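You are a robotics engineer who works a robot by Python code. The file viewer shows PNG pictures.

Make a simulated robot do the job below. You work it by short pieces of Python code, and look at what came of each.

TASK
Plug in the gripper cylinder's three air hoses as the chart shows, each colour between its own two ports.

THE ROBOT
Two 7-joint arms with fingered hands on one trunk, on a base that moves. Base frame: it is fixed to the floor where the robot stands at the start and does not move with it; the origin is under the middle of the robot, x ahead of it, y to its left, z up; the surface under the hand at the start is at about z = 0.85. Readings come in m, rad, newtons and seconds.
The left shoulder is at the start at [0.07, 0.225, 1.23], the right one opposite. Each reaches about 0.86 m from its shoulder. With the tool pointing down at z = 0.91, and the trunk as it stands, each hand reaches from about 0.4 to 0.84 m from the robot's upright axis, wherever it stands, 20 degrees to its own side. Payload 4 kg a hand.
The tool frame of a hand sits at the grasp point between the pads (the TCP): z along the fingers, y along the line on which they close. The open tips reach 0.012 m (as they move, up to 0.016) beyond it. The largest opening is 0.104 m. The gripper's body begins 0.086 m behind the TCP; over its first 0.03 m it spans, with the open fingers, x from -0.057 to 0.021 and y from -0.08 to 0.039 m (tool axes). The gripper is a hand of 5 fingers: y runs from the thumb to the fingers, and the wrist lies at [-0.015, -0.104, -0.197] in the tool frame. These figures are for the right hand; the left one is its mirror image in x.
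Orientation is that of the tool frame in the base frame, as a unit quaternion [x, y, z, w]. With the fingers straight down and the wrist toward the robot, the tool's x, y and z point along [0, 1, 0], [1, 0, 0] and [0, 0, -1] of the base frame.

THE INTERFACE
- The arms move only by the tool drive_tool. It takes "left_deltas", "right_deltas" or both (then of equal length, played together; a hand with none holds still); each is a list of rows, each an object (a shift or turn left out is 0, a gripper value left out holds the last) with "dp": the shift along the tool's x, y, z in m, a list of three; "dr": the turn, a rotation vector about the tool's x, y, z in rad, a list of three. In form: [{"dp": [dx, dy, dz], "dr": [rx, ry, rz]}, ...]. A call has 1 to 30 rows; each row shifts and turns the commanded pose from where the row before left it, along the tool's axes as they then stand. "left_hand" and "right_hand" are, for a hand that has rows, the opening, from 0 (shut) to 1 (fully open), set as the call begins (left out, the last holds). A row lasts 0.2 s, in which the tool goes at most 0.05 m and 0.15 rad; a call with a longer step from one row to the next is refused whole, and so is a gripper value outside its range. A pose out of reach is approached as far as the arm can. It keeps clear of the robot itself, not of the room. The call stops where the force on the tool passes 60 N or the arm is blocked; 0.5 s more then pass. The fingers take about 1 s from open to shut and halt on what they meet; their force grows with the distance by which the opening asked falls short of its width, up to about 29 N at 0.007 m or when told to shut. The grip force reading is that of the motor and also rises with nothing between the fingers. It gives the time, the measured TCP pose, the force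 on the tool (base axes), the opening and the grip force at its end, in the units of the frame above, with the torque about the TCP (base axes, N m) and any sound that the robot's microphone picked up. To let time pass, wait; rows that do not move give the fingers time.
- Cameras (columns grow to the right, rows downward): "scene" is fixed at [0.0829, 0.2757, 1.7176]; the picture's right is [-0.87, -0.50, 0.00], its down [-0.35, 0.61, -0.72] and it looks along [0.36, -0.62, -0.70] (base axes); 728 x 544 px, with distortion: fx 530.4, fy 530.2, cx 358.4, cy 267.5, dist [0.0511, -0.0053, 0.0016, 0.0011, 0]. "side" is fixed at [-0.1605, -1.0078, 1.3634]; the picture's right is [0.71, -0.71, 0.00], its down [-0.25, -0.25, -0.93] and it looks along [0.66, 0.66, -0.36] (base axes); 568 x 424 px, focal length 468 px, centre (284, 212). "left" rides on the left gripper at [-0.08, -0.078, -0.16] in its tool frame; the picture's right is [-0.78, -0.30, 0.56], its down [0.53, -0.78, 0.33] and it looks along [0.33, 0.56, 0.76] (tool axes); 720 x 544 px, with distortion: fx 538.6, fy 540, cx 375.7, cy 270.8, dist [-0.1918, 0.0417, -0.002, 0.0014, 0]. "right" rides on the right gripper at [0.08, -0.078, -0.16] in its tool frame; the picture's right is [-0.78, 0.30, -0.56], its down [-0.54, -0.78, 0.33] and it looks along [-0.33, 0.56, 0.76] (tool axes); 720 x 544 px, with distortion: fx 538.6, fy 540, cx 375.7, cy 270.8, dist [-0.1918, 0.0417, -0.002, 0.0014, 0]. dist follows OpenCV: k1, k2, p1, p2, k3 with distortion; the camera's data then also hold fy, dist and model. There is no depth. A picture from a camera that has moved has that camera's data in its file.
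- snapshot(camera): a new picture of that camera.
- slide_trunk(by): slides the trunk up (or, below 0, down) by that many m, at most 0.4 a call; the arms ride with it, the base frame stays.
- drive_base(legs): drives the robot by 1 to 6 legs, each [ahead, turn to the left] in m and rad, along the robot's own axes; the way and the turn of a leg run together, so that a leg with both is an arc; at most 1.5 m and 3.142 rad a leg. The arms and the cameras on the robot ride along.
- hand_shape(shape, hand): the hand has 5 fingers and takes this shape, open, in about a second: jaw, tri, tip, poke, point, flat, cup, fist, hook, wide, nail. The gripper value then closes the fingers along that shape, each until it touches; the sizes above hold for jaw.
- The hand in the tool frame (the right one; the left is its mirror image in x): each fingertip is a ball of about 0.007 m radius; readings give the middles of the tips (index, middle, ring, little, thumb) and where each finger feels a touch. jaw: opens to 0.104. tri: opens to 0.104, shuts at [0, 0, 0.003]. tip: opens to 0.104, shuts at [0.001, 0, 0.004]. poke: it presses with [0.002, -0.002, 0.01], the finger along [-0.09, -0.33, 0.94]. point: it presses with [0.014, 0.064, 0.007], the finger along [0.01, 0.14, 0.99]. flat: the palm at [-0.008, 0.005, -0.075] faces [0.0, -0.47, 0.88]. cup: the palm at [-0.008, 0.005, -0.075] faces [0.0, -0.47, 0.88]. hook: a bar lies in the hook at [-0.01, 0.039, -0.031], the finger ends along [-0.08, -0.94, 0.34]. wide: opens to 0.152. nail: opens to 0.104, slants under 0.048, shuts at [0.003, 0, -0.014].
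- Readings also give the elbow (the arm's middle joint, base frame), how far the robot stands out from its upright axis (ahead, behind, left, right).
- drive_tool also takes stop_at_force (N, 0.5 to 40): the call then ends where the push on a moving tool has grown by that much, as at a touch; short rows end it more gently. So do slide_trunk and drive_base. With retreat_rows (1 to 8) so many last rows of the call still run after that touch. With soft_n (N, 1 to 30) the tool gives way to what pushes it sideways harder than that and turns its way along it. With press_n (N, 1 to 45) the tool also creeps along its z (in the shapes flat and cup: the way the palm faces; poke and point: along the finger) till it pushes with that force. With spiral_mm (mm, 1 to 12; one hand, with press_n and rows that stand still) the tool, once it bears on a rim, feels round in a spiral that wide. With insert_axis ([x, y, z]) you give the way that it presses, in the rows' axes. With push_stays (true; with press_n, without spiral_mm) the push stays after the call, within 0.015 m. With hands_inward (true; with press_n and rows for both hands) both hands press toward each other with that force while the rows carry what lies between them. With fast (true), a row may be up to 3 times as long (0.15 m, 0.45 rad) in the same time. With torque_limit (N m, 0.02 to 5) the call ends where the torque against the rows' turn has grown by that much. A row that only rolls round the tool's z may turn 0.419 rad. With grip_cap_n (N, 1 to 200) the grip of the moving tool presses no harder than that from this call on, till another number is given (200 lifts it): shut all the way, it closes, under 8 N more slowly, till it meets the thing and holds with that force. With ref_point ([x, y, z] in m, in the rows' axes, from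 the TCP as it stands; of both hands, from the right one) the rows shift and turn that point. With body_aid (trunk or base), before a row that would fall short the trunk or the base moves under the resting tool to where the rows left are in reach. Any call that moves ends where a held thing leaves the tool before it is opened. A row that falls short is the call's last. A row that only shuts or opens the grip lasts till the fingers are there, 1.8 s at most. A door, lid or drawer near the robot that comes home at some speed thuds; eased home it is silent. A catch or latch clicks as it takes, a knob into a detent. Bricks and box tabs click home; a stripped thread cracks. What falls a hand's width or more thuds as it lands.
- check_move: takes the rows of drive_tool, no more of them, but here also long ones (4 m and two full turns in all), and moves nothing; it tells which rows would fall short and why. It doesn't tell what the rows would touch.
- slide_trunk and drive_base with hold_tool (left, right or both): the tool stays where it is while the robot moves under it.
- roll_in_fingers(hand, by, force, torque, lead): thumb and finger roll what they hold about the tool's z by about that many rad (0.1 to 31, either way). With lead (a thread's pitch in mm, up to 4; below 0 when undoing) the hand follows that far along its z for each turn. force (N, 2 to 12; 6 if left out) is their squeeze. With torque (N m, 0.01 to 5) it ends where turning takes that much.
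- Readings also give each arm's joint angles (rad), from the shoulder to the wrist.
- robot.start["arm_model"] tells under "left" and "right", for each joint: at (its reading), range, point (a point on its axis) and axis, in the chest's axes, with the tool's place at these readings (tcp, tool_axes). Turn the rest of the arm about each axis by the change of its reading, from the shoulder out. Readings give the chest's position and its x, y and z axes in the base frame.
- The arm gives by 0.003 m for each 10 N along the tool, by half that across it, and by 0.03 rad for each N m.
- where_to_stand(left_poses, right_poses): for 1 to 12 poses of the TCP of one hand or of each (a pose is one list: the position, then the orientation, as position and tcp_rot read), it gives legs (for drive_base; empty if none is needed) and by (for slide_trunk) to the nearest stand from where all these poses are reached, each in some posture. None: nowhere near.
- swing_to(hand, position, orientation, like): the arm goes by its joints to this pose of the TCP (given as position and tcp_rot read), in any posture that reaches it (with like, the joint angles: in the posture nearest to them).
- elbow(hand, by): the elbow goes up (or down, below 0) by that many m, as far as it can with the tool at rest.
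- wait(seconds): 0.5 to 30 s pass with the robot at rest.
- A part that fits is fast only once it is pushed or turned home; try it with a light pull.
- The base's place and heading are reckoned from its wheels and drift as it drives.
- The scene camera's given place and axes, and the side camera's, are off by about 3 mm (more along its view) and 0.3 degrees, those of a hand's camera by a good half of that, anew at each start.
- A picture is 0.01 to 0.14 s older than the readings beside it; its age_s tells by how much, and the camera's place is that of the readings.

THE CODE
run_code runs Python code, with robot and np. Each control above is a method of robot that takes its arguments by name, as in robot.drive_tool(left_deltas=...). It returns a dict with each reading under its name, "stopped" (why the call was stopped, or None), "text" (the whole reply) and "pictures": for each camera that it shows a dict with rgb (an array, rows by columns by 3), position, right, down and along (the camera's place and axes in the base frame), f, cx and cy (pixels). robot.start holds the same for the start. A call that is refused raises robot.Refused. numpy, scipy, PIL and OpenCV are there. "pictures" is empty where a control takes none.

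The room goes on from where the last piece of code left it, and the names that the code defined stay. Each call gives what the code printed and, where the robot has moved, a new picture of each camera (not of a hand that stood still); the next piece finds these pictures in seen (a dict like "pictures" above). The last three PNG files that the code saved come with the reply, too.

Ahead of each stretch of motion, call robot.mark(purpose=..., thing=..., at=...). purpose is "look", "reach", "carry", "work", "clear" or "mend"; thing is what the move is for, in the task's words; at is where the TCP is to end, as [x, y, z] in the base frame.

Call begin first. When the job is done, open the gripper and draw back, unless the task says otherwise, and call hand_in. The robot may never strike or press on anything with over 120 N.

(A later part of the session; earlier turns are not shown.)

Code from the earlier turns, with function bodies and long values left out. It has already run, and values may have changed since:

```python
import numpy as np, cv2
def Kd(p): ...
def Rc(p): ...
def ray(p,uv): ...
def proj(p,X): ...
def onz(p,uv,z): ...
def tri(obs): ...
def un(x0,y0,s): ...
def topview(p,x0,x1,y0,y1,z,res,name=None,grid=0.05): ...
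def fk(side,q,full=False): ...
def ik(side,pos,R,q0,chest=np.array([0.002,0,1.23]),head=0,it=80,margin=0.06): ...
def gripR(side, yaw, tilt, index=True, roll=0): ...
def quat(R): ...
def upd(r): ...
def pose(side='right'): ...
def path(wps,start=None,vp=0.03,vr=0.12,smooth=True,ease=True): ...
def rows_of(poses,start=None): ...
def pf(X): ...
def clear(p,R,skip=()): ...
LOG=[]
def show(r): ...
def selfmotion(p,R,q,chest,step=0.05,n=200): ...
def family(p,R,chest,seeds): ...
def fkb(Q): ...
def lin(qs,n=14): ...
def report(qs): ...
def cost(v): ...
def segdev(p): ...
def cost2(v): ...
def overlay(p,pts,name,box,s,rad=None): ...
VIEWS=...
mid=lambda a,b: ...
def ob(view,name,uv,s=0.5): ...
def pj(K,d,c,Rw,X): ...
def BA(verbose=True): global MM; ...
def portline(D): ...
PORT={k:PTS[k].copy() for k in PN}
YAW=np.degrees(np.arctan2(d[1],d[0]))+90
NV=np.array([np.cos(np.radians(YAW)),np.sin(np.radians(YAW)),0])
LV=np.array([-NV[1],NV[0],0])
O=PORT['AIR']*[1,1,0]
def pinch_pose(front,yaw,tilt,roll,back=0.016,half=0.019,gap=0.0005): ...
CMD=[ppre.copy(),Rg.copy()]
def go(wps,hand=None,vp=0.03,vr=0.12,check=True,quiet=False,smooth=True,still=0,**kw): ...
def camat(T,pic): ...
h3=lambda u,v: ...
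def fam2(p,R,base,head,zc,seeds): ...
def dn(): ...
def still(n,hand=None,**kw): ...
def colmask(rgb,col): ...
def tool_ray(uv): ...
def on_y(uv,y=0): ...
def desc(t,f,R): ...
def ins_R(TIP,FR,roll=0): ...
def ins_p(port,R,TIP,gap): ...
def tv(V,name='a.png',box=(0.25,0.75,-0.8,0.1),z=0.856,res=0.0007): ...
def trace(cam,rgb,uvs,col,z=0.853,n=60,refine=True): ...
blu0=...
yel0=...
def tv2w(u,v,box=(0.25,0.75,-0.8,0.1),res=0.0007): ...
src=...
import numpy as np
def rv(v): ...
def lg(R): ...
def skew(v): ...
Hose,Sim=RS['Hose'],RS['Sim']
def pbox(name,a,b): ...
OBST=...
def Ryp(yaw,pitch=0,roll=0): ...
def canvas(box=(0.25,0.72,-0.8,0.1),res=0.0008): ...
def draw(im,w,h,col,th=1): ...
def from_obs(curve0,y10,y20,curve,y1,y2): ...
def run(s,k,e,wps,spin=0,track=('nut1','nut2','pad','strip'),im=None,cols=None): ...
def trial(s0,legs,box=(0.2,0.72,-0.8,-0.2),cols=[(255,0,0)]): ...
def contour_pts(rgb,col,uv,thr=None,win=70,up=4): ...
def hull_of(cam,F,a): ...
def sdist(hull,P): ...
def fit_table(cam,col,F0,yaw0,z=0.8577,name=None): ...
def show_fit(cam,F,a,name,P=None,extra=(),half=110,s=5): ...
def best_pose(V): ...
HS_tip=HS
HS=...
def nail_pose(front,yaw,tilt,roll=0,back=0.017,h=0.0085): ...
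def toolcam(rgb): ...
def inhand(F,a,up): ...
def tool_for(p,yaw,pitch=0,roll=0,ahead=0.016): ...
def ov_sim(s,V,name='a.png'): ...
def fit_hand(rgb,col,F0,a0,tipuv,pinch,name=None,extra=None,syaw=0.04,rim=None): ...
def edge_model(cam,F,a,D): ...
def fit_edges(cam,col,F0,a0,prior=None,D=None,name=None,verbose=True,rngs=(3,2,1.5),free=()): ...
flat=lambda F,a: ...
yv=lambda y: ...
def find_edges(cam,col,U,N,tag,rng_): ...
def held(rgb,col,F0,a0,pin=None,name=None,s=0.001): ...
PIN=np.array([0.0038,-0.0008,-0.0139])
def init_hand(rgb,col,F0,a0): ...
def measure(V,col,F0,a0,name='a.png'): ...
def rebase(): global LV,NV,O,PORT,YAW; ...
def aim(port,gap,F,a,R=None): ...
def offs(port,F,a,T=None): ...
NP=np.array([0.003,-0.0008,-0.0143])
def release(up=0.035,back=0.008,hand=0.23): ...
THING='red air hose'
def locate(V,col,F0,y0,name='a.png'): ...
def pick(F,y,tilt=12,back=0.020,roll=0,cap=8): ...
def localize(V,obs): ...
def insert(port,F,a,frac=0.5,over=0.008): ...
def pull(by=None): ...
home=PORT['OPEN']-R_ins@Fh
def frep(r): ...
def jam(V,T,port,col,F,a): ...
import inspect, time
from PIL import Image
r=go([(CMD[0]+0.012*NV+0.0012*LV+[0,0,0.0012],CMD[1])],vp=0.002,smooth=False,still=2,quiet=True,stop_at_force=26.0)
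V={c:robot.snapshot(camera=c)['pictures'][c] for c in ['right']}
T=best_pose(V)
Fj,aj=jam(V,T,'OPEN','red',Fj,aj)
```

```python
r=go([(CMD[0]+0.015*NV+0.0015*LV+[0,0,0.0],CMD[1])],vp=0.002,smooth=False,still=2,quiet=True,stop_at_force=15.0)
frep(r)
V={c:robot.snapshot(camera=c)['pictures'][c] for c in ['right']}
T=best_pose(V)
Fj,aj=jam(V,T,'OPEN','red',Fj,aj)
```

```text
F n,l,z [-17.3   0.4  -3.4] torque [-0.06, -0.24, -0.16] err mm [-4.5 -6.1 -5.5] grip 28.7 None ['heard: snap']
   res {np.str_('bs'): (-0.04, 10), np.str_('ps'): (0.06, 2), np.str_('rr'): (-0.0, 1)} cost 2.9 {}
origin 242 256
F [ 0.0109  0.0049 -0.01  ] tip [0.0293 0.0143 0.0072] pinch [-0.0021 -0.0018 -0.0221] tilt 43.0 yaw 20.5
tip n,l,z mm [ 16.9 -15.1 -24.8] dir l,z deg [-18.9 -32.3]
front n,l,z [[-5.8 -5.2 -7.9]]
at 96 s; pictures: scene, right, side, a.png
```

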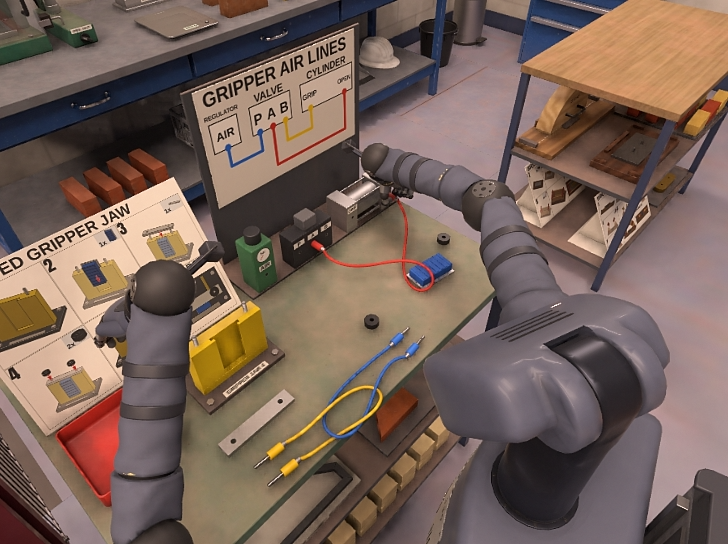

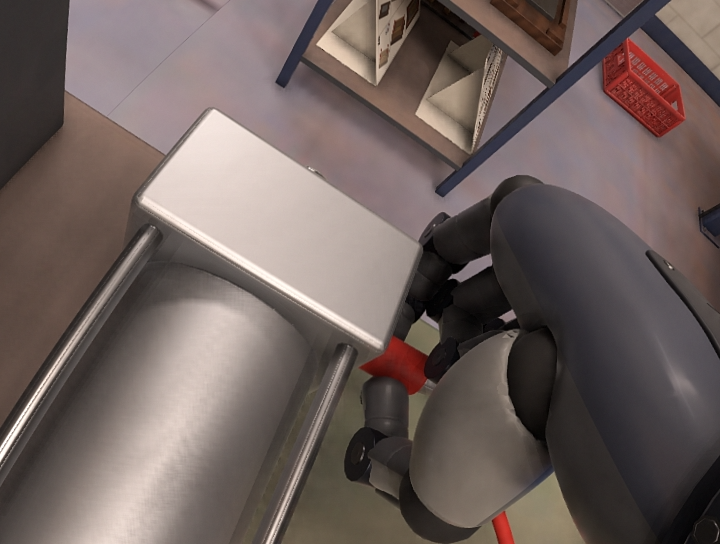

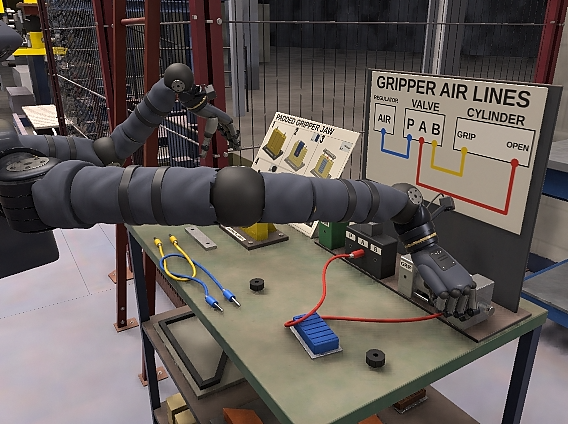

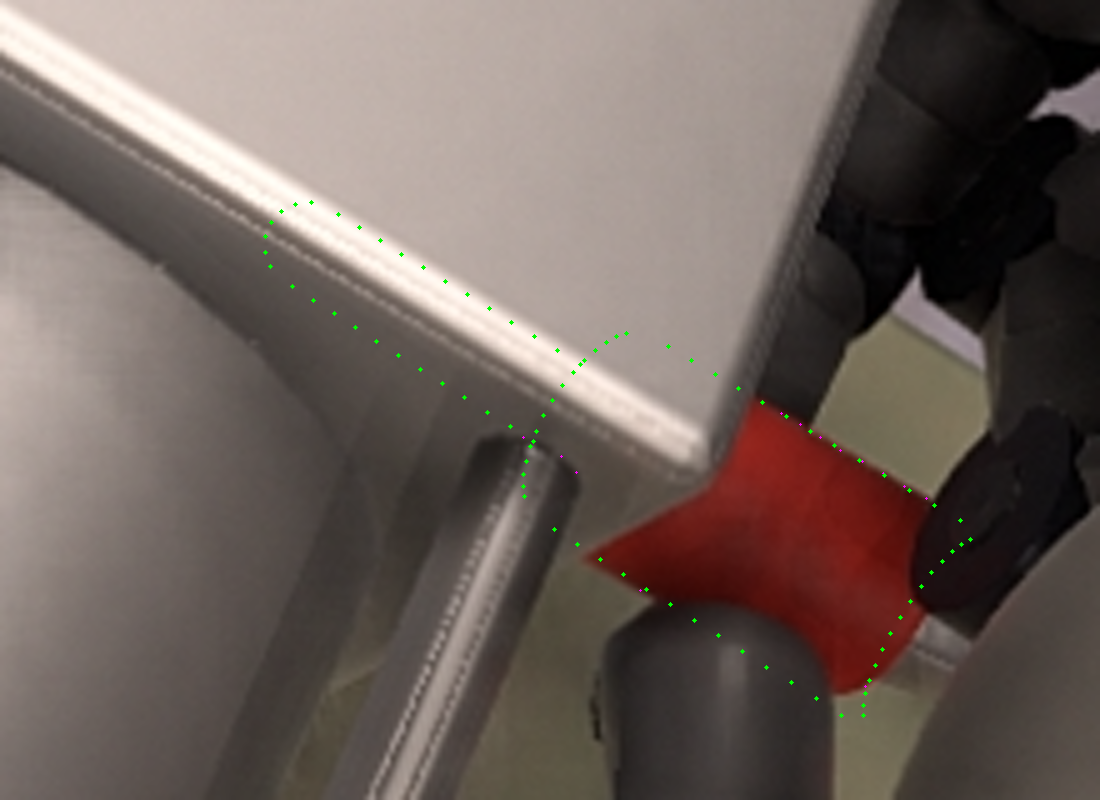

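```python
r=go([(CMD[0]-0.0115*NV-0.003*LV,CMD[1])],vp=0.003,still=2,quiet=True)
frep(r);print(((pf(pose()[0])-pf(home))*1e3).round(1))
```

```text
F n,l,z [ 1.4 -0.5 -2.8] torque [0.01, 0.06, -0.09] err mm [ 4.5 -3.1 -5.7] grip 29.2 None []
[[ 3.9  1.6 -4. ]]
at 97 s; pictures: scene, side
```

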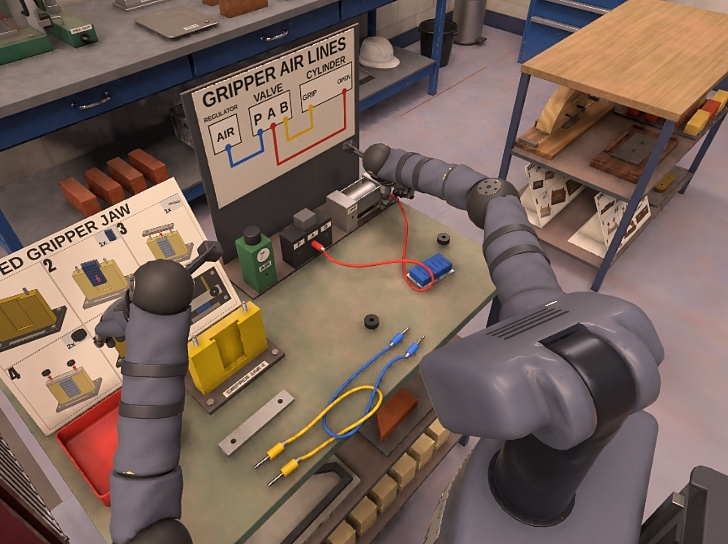

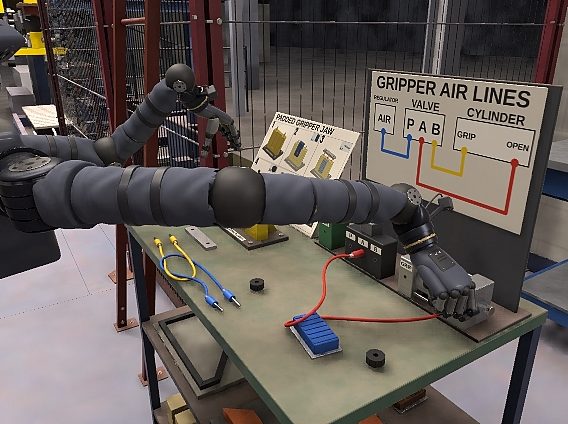

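```python
r=go([(CMD[0]-0.0016*NV,CMD[1])],vp=0.003,still=2,quiet=True)
frep(r);print(((pf(pose()[0])-pf(home))*1e3).round(1))
V={c:robot.snapshot(camera=c)['pictures'][c] for c in ['right']}
Image.fromarray(V['right']['rgb']).save('b.png')
```

```text
F n,l,z [ 5.  -0.5 -3. ] torque [-0.01, 0.09, -0.05] err mm [ 5.6 -3.  -5.7] grip 29.1 None []
[[ 3.4  1.7 -4. ]]
at 98 s; pictures: scene, side, b.png
```

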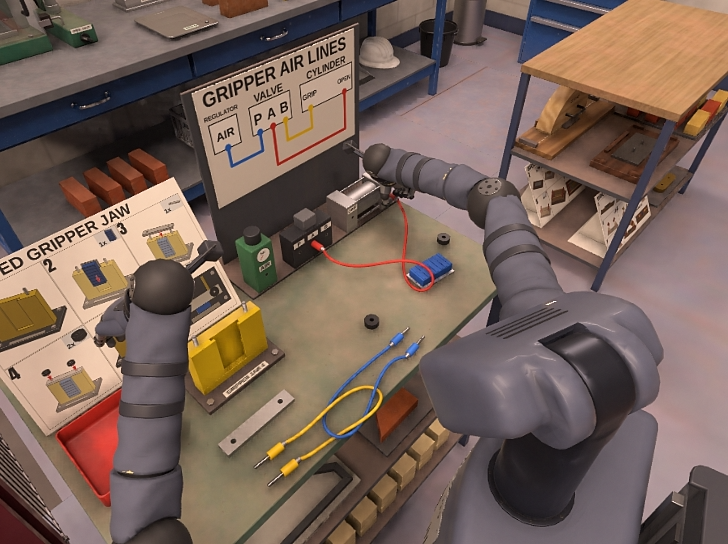

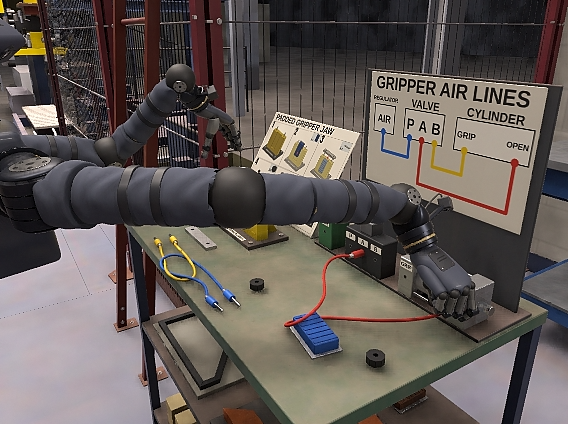

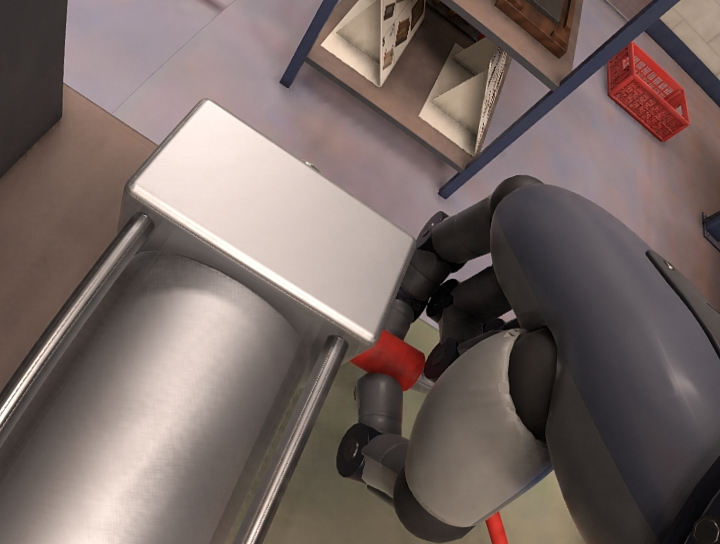

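```python
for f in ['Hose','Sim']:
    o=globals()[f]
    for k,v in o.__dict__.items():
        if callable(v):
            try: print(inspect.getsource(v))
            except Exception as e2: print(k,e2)
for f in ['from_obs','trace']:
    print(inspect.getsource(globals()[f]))
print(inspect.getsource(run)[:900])
V={c:robot.snapshot(camera=c)['pictures'][c] for c in ['right','scene','side']}
tv(V,'a.png',box=(0.25,0.55,-0.45,0.1),res=0.0005);
```

```text
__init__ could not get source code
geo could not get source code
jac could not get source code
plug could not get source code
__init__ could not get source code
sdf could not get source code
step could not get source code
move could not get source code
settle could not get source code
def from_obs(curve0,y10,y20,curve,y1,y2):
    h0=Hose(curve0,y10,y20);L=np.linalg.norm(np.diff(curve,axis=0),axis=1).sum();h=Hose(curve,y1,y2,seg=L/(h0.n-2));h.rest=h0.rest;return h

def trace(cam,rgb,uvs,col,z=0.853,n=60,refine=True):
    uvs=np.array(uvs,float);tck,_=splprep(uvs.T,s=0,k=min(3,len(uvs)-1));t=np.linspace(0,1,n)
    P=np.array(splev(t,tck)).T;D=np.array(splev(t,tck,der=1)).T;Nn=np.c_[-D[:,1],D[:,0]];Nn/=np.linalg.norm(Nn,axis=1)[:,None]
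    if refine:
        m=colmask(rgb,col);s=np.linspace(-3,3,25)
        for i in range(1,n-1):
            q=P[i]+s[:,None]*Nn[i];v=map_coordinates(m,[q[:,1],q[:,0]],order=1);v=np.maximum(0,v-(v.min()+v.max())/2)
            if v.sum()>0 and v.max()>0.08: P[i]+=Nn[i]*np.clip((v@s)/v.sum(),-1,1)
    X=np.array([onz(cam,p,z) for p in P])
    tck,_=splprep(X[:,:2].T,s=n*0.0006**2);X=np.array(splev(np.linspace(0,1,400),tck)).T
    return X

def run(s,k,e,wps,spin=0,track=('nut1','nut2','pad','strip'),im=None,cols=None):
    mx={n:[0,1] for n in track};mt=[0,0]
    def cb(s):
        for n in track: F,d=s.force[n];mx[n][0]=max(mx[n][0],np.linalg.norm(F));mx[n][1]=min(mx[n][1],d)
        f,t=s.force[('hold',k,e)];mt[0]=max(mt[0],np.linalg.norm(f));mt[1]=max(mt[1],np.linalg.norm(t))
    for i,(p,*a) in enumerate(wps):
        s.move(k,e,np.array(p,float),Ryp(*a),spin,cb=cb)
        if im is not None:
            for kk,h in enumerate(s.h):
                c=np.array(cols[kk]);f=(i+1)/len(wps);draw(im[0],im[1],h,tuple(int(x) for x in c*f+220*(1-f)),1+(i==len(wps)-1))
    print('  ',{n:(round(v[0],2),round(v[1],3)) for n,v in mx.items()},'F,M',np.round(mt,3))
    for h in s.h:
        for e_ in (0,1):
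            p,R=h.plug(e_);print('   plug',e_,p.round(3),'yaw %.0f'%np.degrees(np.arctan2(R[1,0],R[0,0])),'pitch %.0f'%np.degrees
at 98 s; pictures: a.png
```

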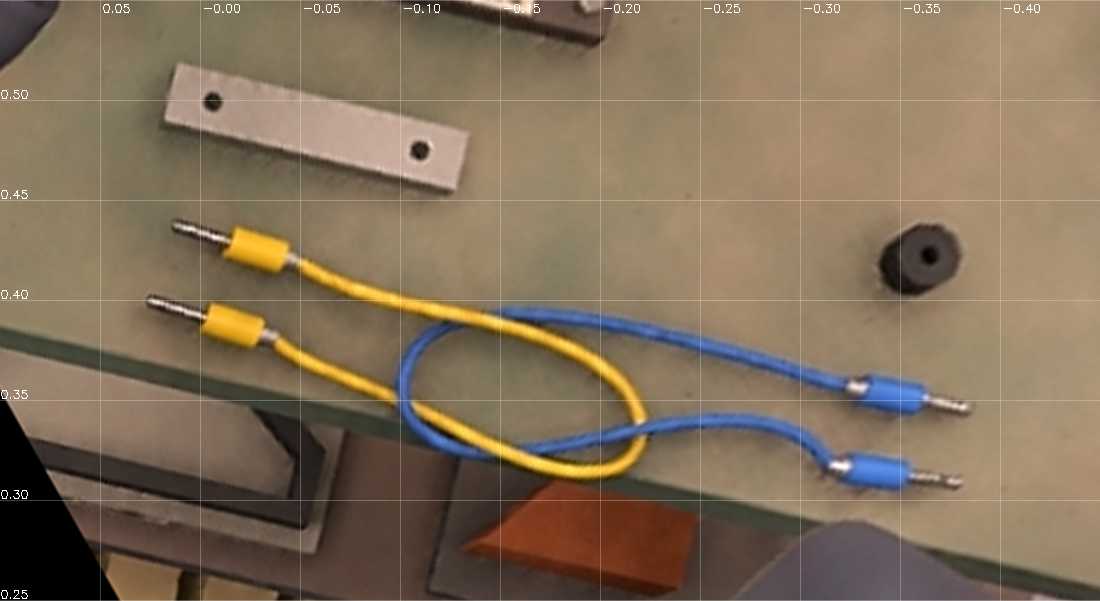

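```python
src2=src.replace("d=X[:,2]-rad-s.zt;i=np.nonzero(d<0.002)[0]","d=X[:,2]-rad-s.zt;i=np.nonzero((d<0.002)&((X-O)@NV>-0.374)&(d>-0.006))[0]")
exec(src2)
import copy
def weave(h,over):
    N,_=h.geo();S=np.r_[0,np.cumsum(h.len)];z=np.full(len(N),0.8535);z[[0,1,-1,-2]]=0.8575
    dz=np.zeros(len(N))
    for c in over:
        # arc position of crossing
        tt=np.linspace(0,S[-1],600);Q=np.c_[np.interp(tt,S,N[:,0]),np.interp(tt,S,N[:,1])];s0=tt[np.linalg.norm(Q-c,axis=1).argmin()]
        dz=np.maximum(dz,0.0085*np.exp(-((S-s0)/0.045)**4))
    z+=dz;h.p0[2]=z[0]
    for i in range(h.n):
        pit=np.arcsin((z[i+1]-z[i])/h.len[i]);h.R[i]=h.R[i]@rv([0,-pit,0])
from scipy.spatial.distance import cdist
D=cdist(blu0[:,:2],yel0[:,:2]);dm=D.min(1)
from scipy.signal import argrelmin
cr=[blu0[i,:2] for i in argrelmin(dm,order=12)[0] if dm[i]<0.002];print(np.round(cr,3))
hb=Hose(blu0,-98,-98);hy=Hose(yel0,73,73)
weave(hb,[cr[1],cr[3]]);weave(hy,[cr[0],cr[2]])
S0=Sim([hb,hy],EI=3.5e-3,mu=0.5,mp=0.12,obst=OBST)
t0=time.time();S0.settle(15);print(time.time()-t0)
def crossings(s,ka=0,kb=1):
    A=s.h[ka].geo()[0];B=s.h[kb].geo()[0];out=[]
    for i in range(len(A)-1):
        for j in range(len(B)-1):
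            if ka==kb and j<=i+1: continue
            M=np.c_[A[i+1,:2]-A[i,:2],B[j,:2]-B[j+1,:2]]
            if abs(np.linalg.det(M))<1e-9: continue
            t,u=np.linalg.solve(M,B[j,:2]-A[i,:2])
            if 0<=t<1 and 0<=u<1:
                a=A[i]+t*(A[i+1]-A[i]);b=B[j]+u*(B[j+1]-B[j]);out.append((a,b,i+t,j+u))
    return out
for a,b,i,j in crossings(S0): print(a.round(3),'blue-yellow dz %.4f'%(a[2]-b[2]))
for h in S0.h:
    for e in (0,1):
        p,R=h.plug(e);print(p.round(4),np.degrees(np.arctan2(R[1,0],R[0,0])).round(1))
def draw3(s,box=(0.22,0.72,-0.72,0.1),cols=[(30,80,255),(230,180,0),(255,0,0)],res=0.001,im=None):
    im,w=canvas(box,res) if im is None else im;segs=[]
    for k,h in enumerate(s.h):
        N,_=h.geo()
        for i in range(h.n):
            for a in range(4):
                p=N[i]+(N[i+1]-N[i])*a/4;q=N[i]+(N[i+1]-N[i])*(a+1)/4;pl=i in(0,h.n-1);bar=pl and ((a>=2)==(i==0))
                segs.append(((p[2]+q[2])/2,p,q,(120,120,120) if pl and not bar else cols[k],0.014 if bar else 0.006))
    for z,p,q,c,d in sorted(segs,key=lambda t:t[0]):
        f=np.clip((z-0.853)/0.25,-0.5,0.6);c=tuple(int(np.clip(x*(1-f)+255*f,0,255)) for x in c)
        P=w(np.array([p,q]));cv2.line(im,tuple(map(int,P[0])),tuple(map(int,P[1])),c,max(1,int(d/res)),cv2.LINE_AA)
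    for k,h in enumerate(s.h):
        for e in (0,1):
            P=w(h.plug(e)[0][None])[0];cv2.putText(im,str(e+1),(int(P[0])-4,int(P[1])+4),0,.4,(0,0,0))
    return im
Image.fromarray(draw3(S0)).save('a.png')
```

```text
[[ 0.392 -0.138]
 [ 0.35  -0.104]
 [ 0.325 -0.155]
 [ 0.337 -0.224]]
0.869213342666626
[ 0.392 -0.139  0.854] blue-yellow dz -0.0056
[ 0.349 -0.108  0.857] blue-yellow dz 0.0040
[ 0.326 -0.154  0.852] blue-yellow dz -0.0044
[ 0.336 -0.217  0.857] blue-yellow dz 0.0046
[ 0.355  -0.3495  0.8556] -97.9
[ 0.3149 -0.341   0.856 ] -98.8
[ 0.4272 -0.0283  0.8566] 72.9
[ 0.389  -0.0179  0.8551] 72.1
at 98 s; pictures: a.png
```

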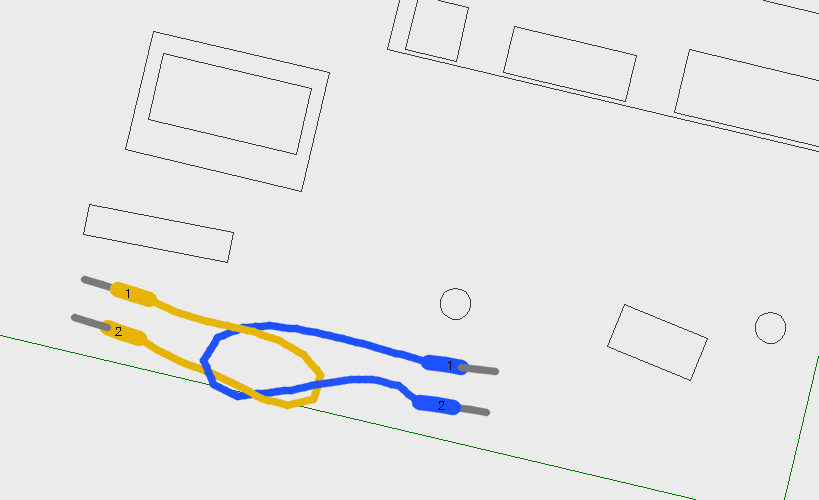

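```python
def W(n,l,z): 
    p=O+n*NV+l*LV;return np.r_[p[:2],z]
LP={k:pf(PORT[k])[0,1] for k in PORT};print(LP)
def film(s0,legs,box=(0.25,0.72,-0.66,0.06),res=0.0016,every=1,verbose=True,track=('nut1','strip','pad')):
    s=copy.deepcopy(s0);fr=[]
    for k,e,wps,keep in legs:
        mx={n:[0,1] for n in track};mt=[0,0];imp={n:0. for n in track}
        def cb(s):
            for n in track: F,d=s.force[n];mx[n][0]=max(mx[n][0],np.linalg.norm(F[:2]));mx[n][1]=min(mx[n][1],d)
            f,t=s.force[('hold',k,e)];mt[0]=max(mt[0],np.linalg.norm(f));mt[1]=max(mt[1],np.linalg.norm(t))
        for i,(p,*a) in enumerate(wps):
            s.move(k,e,np.array(p,float),Ryp(*a),0,cb=cb)
            if every and (i+1)%every==0 or i==len(wps)-1: fr.append(draw3(s,box,res=res))
        if keep: s.h[k].hold[e]=s.h[k].hold[e][:2]+(0,)
        else: s.h[k].hold.pop(e);s.settle(10)
        if verbose:
            print((k,e),{n:(round(float(v[0]),2),round(float(v[1]),3)) for n,v in mx.items()},'F,M',np.round(mt,3))
            for kk,h in enumerate(s.h):
                for e_ in (0,1):
                    if e_ in h.hold: continue
                    p,R=h.plug(e_);print('   ','BYR'[kk],e_+1,p.round(3),'yaw %.0f'%np.degrees(np.arctan2(R[1,0],R[0,0])),'pitch %.0f'%np.degrees(np.arcsin(R[2,0])),'n,l',pf(p)[0,:2].round(3))
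    return s,fr
def sheet(frs,name='a.png',nc=4):
    rows=[]
    for fr in frs:
        fr=list(fr)
        while len(fr)%nc: fr.append(np.full_like(fr[0],255))
        for i in range(0,len(fr),nc): rows.append(np.hstack([np.pad(f,((2,2),(2,2),(0,0))) for f in fr[i:i+nc]]))
    Image.fromarray(np.vstack(rows)).save(name)
p,R=S0.h[0].plug(0)
t0=time.time()
S1,fr=film(S0,[(0,0,[(p+[0.027,-0.002,0],-90)],False)])
p2,_=S1.h[0].plug(1)
def toport(k): return [(W(-0.085,LP[k],0.905),YAW),(W(-0.016,LP[k],0.9),YAW)]
frs=[]
for k in ['P','AIR']:
    s,fr=film(S1,[(0,1,[(p2+[0,0,0.04],-98),(p2+[0.06,-0.02,0.13],-70),(W(-0.18,LP[k],0.99),-30)]+toport(k),True)]);frs.append(fr[1:]);globals()['S2'+k]=s
sheet(frs);print(time.time()-t0)
```

```text
{'AIR': np.float64(-0.0002623186384337732), 'P': np.float64(-0.09817073935058736), 'A': np.float64(-0.14007075040202616), 'B': np.float64(-0.1819330129054194), 'GRIP': np.float64(-0.27084505420208904), 'OPEN': np.float64(-0.3986731822172162)}
(0, 0) {'nut1': (0.0, 0.012), 'strip': (0.0, 0.04), 'pad': (0.0, 0.109)} F,M [0.267 0.006]
    B 1 [ 0.382 -0.352  0.856] yaw -88 pitch 2 n,l [-0.271 -0.086]
    B 2 [ 0.315 -0.341  0.856] yaw -99 pitch -1 n,l [-0.338 -0.091]
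    Y 1 [ 0.427 -0.028  0.857] yaw 73 pitch -3 n,l [-0.301  0.239]
    Y 2 [ 0.389 -0.018  0.855] yaw 72 pitch 4 n,l [-0.341  0.241]
(0, 1) {'nut1': (0.51, -0.002), 'strip': (0.0, 0.013), 'pad': (0.0, 0.056)} F,M [3.762 0.065]
    B 1 [ 0.345 -0.393  0.855] yaw -133 pitch -1 n,l [-0.297 -0.134]
    Y 1 [ 0.436 -0.115  0.856] yaw 103 pitch 1 n,l [-0.273  0.157]
    Y 2 [ 0.425 -0.134  0.857] yaw 115 pitch -8 n,l [-0.279  0.136]
(0, 1) {'nut1': (0.28, -0.001), 'strip': (0.0, 0.006), 'pad': (0.0, 0.087)} F,M [3.704 0.054]
    B 1 [ 0.384 -0.372  0.855] yaw -121 pitch -1 n,l [-0.264 -0.105]
    Y 1 [ 0.431 -0.055  0.856] yaw 105 pitch 1 n,l [-0.292  0.214]
    Y 2 [ 0.402 -0.078  0.857] yaw 119 pitch -7 n,l [-0.315  0.185]
29.305910348892212
at 98 s; pictures: a.png
```

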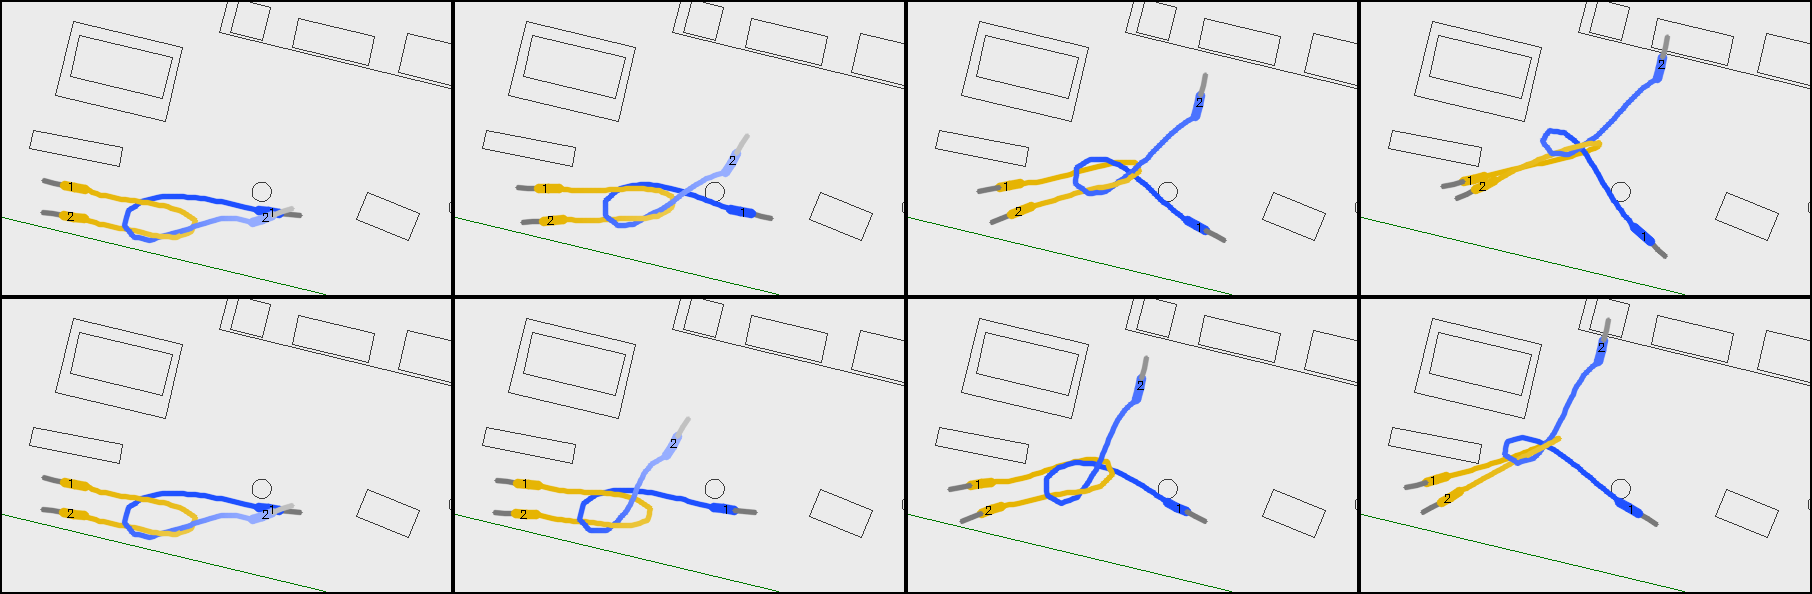

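```python
for c,r in HS: print(np.round(c,4),r)
print(NP,PIN)
p1,_=S0.h[0].plug(0);p2,_=S0.h[0].plug(1)
S1b,fr=film(S0,[(0,1,[(p2+[-0.013,0.002,0],-103)],False)])
frs=[]
for k in ['P','AIR']:
    s,fr=film(S1b,[(0,0,[(p1+[0,0,0.04],-98),(p1+[0.06,-0.02,0.11],-70),(W(-0.17,LP[k],0.96),-30)]+toport(k),True)]);frs.append(fr[1:]);globals()['S2b'+k]=s
sheet(frs)
```

```text
[ 0.002  -0.022  -0.0145] 0.0075
[ 0.002   0.02   -0.0145] 0.0075
[ 0.001 -0.045 -0.021] 0.009
[ 0.003 -0.043 -0.055] 0.014
[ 0.003 -0.04  -0.085] 0.02
[ 0.002   0.036  -0.0185] 0.008
[ 0.003  0.05  -0.039] 0.009
[ 0.012  0.02  -0.08 ] 0.012
[-0.015  0.03  -0.038] 0.011
[-0.033  0.028 -0.044] 0.011
[-0.048  0.022 -0.056] 0.01
[-0.015 -0.055 -0.125] 0.034
[-0.045 -0.01  -0.09 ] 0.013
[ 0.08  -0.078 -0.16 ] 0.028
[-0.015 -0.071 -0.153] 0.042
[-0.015 -0.104 -0.197] 0.052
[ 0.003  -0.0008 -0.0143] [ 0.0038 -0.0008 -0.0139]
(0, 1) {'nut1': (0.0, 0.039), 'strip': (0.0, 0.041), 'pad': (0.0, 0.114)} F,M [0.203 0.005]
    B 1 [ 0.355 -0.35   0.856] yaw -98 pitch 2 n,l [-0.298 -0.09 ]
    B 2 [ 0.302 -0.338  0.856] yaw -105 pitch -1 n,l [-0.351 -0.091]
    Y 1 [ 0.427 -0.029  0.857] yaw 73 pitch -3 n,l [-0.301  0.239]
    Y 2 [ 0.389 -0.018  0.855] yaw 73 pitch 4 n,l [-0.341  0.241]
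(0, 0) {'nut1': (0.3, -0.002), 'strip': (0.09, -0.001), 'pad': (0.0, 0.09)} F,M [3.889 0.057]
    B 2 [ 0.301 -0.443  0.856] yaw -133 pitch -2 n,l [-0.329 -0.193]
    Y 1 [ 0.456 -0.155  0.858] yaw 89 pitch -5 n,l [-0.244  0.123]
    Y 2 [ 0.439 -0.143  0.855] yaw 89 pitch 6 n,l [-0.263  0.13 ]
(0, 0) {'nut1': (0.0, 0.039), 'strip': (0.0, 0.014), 'pad': (0.0, 0.113)} F,M [3.667 0.049]
    B 2 [ 0.302 -0.376  0.856] yaw -128 pitch -1 n,l [-0.343 -0.128]
    Y 1 [ 0.448 -0.069  0.856] yaw 79 pitch -1 n,l [-0.271  0.204]
    Y 2 [ 0.392 -0.048  0.856] yaw 80 pitch 2 n,l [-0.331  0.212]
at 98 s; pictures: a.png
```

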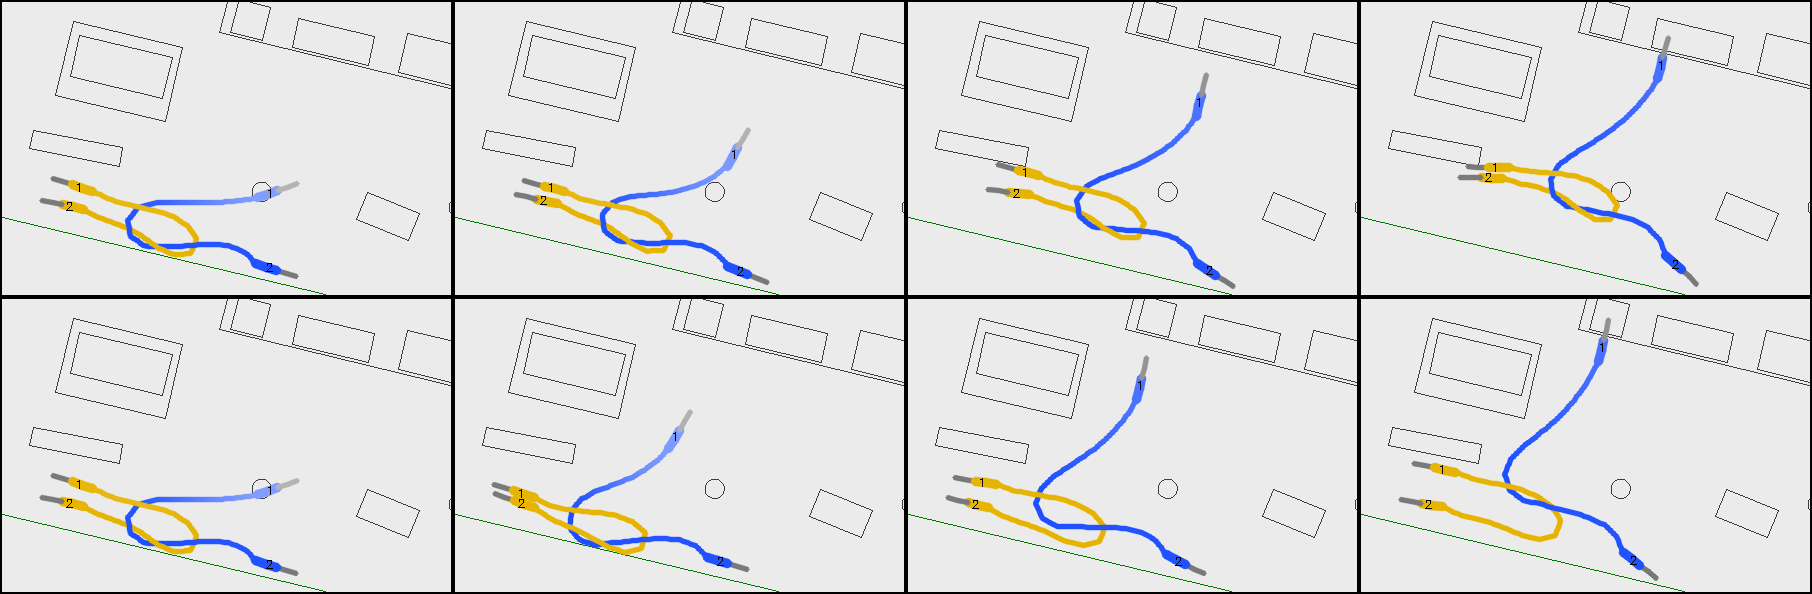

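```python
last=None
for r in LOG:
    key=(r.get('right_shape'),round(r['right_opening'],3))
    if key!=last: print(r.get('t'),key,r['right_fingertips'][0],r['right_fingertips'][4],r['right_fingertips'][1],r['right_gripper_force'])
    last=key
print(HS_tip)
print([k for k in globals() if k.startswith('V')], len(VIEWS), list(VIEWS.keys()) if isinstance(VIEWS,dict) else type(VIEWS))
```

```text
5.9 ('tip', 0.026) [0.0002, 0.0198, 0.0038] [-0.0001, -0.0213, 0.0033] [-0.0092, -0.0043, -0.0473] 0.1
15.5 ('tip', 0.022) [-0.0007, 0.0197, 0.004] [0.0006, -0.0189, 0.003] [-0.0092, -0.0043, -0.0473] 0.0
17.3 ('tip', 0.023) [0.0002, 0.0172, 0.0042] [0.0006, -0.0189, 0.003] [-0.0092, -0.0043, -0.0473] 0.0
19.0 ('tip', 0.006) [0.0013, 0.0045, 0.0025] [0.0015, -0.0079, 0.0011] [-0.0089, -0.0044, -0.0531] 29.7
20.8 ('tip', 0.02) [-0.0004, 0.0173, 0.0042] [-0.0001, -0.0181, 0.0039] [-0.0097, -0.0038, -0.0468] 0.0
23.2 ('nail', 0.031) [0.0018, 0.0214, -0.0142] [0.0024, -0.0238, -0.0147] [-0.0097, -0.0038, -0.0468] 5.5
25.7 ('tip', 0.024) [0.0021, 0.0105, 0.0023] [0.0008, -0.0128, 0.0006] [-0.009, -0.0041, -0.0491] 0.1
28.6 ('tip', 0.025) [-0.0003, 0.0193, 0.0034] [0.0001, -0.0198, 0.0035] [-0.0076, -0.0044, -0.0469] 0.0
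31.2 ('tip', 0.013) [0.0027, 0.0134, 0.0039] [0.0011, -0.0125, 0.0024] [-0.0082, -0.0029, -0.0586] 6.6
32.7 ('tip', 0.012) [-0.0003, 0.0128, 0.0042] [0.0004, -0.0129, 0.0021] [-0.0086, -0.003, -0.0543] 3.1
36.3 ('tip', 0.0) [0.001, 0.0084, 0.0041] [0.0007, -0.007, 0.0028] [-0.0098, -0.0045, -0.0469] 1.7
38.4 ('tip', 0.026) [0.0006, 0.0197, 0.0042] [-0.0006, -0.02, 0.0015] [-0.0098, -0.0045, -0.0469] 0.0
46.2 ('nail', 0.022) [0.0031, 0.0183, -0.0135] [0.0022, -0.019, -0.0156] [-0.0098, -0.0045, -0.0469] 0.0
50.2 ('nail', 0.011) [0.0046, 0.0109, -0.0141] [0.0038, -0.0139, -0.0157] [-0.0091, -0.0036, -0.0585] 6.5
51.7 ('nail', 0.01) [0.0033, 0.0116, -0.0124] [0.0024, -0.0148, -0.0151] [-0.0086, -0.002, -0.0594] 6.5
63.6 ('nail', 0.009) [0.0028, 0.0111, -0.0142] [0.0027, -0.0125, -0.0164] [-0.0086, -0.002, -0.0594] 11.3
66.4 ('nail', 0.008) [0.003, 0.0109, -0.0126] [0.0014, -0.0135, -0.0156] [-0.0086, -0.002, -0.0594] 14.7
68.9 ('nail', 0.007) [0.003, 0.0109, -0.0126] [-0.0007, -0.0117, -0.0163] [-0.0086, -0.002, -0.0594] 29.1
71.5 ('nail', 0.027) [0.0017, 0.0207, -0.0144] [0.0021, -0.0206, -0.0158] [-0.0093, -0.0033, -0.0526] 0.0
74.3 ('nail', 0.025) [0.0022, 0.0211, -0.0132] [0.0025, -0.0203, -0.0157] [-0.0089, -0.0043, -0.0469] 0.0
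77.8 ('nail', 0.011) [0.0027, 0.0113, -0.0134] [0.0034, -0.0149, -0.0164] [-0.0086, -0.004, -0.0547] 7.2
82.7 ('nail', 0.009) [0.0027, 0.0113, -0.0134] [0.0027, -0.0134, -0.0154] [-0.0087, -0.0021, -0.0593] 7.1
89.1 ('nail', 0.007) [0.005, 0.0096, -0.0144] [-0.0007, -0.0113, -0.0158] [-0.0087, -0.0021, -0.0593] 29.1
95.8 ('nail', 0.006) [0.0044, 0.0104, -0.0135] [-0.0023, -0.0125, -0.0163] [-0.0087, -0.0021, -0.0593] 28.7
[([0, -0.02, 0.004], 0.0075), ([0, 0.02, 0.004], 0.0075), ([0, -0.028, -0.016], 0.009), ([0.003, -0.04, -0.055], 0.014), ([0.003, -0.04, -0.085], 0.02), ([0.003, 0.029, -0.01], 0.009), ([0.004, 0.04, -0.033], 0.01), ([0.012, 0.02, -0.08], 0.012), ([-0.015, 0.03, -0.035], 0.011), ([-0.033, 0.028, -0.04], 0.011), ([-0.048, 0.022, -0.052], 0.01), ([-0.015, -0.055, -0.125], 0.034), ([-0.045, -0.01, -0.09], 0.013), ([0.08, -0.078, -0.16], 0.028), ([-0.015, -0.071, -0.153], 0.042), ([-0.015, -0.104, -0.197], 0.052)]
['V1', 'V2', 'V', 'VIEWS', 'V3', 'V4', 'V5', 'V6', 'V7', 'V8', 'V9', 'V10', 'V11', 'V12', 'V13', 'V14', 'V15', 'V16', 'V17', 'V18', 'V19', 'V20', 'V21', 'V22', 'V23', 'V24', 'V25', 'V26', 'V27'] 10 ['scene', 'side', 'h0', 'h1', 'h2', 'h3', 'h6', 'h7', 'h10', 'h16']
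at 98 s; pictures: none, as the robot has not moved
```

```python
src3=src2.replace("v[i]/dd[i,None],s.muh,100.)","v[i]/dd[i,None],s.muh,800.)").replace("(np.arange(5)+.5)/5: lk.append(i);o.append(a*s.len[i]);r.append(.003);m.append(s.len[i]/5)","(np.arange(7)+.5)/7: lk.append(i);o.append(a*s.len[i]);r.append(.003);m.append(s.len[i]/7)").replace("[(0.003,.0028,.1),(0.016,.0028,.1),","[(0.003,.0028,.05),(0.009,.0028,.05),(0.016,.0028,.05),(0.023,.0028,.05),").replace("j=po[k]+(3 if e==0 else len(h.lk)-3)","j=po[k]+(5 if e==0 else len(h.lk)-3)").replace("ds=0.003,cb=None,iters=7","ds=0.002,cb=None,iters=8").replace("if mx>0.0015: dq*=0.0015/mx","if mx>0.001: dq*=0.001/mx")
exec(src3)
def build(EI=3.5e-3,mu=0.5,mp=0.12,muh=0.4):
    hb=Hose(blu0,-98,-98);hy=Hose(yel0,73,73);weave(hb,[cr[1],cr[3]]);weave(hy,[cr[0],cr[2]])
    s=Sim([hb,hy],EI=EI,mu=mu,mp=mp,obst=OBST,muh=muh);s.settle(15);return s
S0=build()
h=S0.h[0];print(h.lk[:9],h.o[:9],h.lk[-9:],h.o[-9:])
def link(s):
    out=[]
    A=s.h[0].geo()[0];B=s.h[1].geo()[0]
    for a,b,i,j in crossings(s):
        da=A[int(i)+1]-A[int(i)];db=B[int(j)+1]-B[int(j)];out.append(int(np.sign((da[0]*db[1]-da[1]*db[0])*(a[2]-b[2]))))
    return out
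print(link(S0))
```

```text
[0 0 0 0 0 0 0 0 1] [0.003  0.009  0.016  0.023  0.033  0.044  0.055  0.064  0.0019] [18 19 19 19 19 19 19 19 19] [0.0251 0.065  0.059  0.052  0.045  0.035  0.024  0.013  0.004 ]
[-1, -1, -1, -1]
at 98 s; pictures: none, as the robot has not moved
```

```python
t0=time.time()
p1,_=S0.h[0].plug(0);p2,_=S0.h[0].plug(1)
S1b,fr=film(S0,[(0,1,[(p2+[-0.013,0.002,0],-103)],False)])
k='AIR'
S2,fr=film(S1b,[(0,0,[(p1+[0,0,0.04],-98),(p1+[0.06,-0.0,0.10],-70),(W(-0.17,LP[k],0.95),-30)]+toport(k),True)]);print(link(S2),time.time()-t0)
p2,R=S2.h[0].plug(1);y2=np.degrees(np.arctan2(R[1,0],R[0,0]));k='P'
S3,fr2=film(S2,[(0,1,[(p2+[0,0,0.05],y2),(p2+[0.06,-0.0,0.13],-80),(W(-0.17,LP[k],0.99),-30)]+toport(k),True)]);print(link(S3),time.time()-t0)
sheet([fr[1:],fr2[1:]])
```

```text
(0, 1) {'nut1': (0.0, 0.039), 'strip': (0.0, 0.04), 'pad': (0.0, 0.114)} F,M [0.231 0.009]
    B 1 [ 0.355 -0.35   0.856] yaw -98 pitch 2 n,l [-0.297 -0.09 ]
    B 2 [ 0.303 -0.338  0.856] yaw -106 pitch -2 n,l [-0.351 -0.091]
    Y 1 [ 0.427 -0.029  0.857] yaw 73 pitch -5 n,l [-0.301  0.238]
    Y 2 [ 0.389 -0.018  0.855] yaw 73 pitch 5 n,l [-0.34  0.24]
(0, 0) {'nut1': (0.0, 0.032), 'strip': (0.0, 0.0), 'pad': (0.0, 0.114)} F,M [4.776 0.045]
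    B 2 [ 0.319 -0.379  0.856] yaw -127 pitch -4 n,l [-0.326 -0.127]
    Y 1 [ 0.492 -0.095  0.865] yaw 69 pitch -4 n,l [-0.223  0.189]
    Y 2 [ 0.442 -0.074  0.855] yaw 89 pitch 8 n,l [-0.277  0.198]
[-1, -1, -1, -1] 28.602423429489136
(0, 1) {'nut1': (0.0, 0.017), 'strip': (0.02, -0.0), 'pad': (0.0, 0.111)} F,M [4.866 0.066]
    Y 1 [ 0.409 -0.16   0.859] yaw 115 pitch -8 n,l [-0.289  0.107]
    Y 2 [ 0.398 -0.175  0.855] yaw 112 pitch 4 n,l [-0.296  0.09 ]
[-1, -1, -1, -1] 58.8513765335083
at 98 s; pictures: a.png
```

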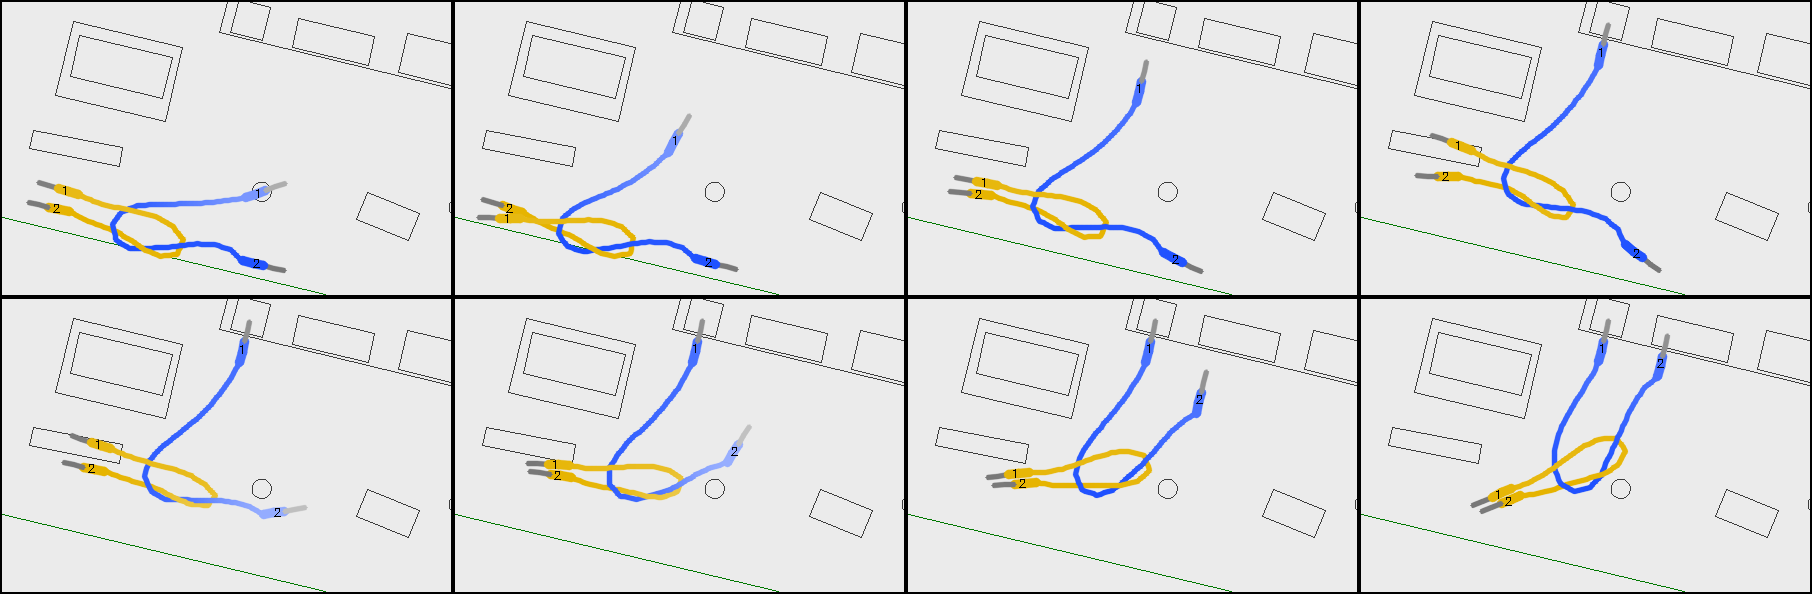

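```python
t0=time.time()
def pl(s,k,e):
    p,R=s.h[k].plug(e);return p,float(np.degrees(np.arctan2(R[1,0],R[0,0])))
p1,_=pl(S1b,0,0)
S2,fr=film(S1b,[(0,0,[(p1+[0,0,0.035],-98),(p1+[0.07,-0.01,0.06],-75),(W(-0.16,-0.02,0.92),-35)]+toport('AIR'),True)]);print(link(S2),time.time()-t0)
p,y=pl(S2,1,0);k='GRIP'
S3,fr2=film(S2,[(1,0,[(p+[0,0,0.05],y),(np.array([0.48,-0.2,0.99]),30),(W(-0.14,-0.1,1.0),-20),(W(-0.13,LP[k],0.96),-25)]+toport(k),True)]);print(link(S3),time.time()-t0)
sheet([fr[1:],fr2[1:]],nc=5)
```

```text
(0, 0) {'nut1': (0.0, 0.019), 'strip': (0.03, -0.0), 'pad': (0.0, 0.103)} F,M [4.772 0.048]
    B 2 [ 0.336 -0.385  0.856] yaw -123 pitch -4 n,l [-0.308 -0.129]
    Y 1 [ 0.517 -0.103  0.859] yaw 64 pitch -7 n,l [-0.197  0.187]
    Y 2 [ 0.435 -0.07   0.855] yaw 93 pitch 8 n,l [-0.284  0.2  ]
[-1, -1, -1, -1] 15.775256156921387
(1, 0) {'nut1': (0.17, -0.001), 'strip': (0.13, -0.001), 'pad': (0.47, -0.002)} F,M [4.847 0.065]
    B 2 [ 0.358 -0.526  0.858] yaw -122 pitch -0 n,l [-0.254 -0.261]
    Y 2 [ 0.567 -0.366  0.856] yaw 42 pitch -3 n,l [-0.088 -0.057]
[-1, -1] 55.381378412246704
at 98 s; pictures: none, as the robot has not moved
```

View /tmp/a.png

```text
The path /tmp/a.png does not exist. Please provide a valid path.
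```

```python
sheet([fr[1:],fr2[1:]],'b.png',nc=5)
import os;print(os.getcwd())
```

```text
/workdir/runs/start0
at 98 s; pictures: none, as the robot has not moved
```

```python
sheet([fr[1:]+fr2[1:]],'b.png',nc=3)
```

```text
at 98 s; pictures: b.png
```

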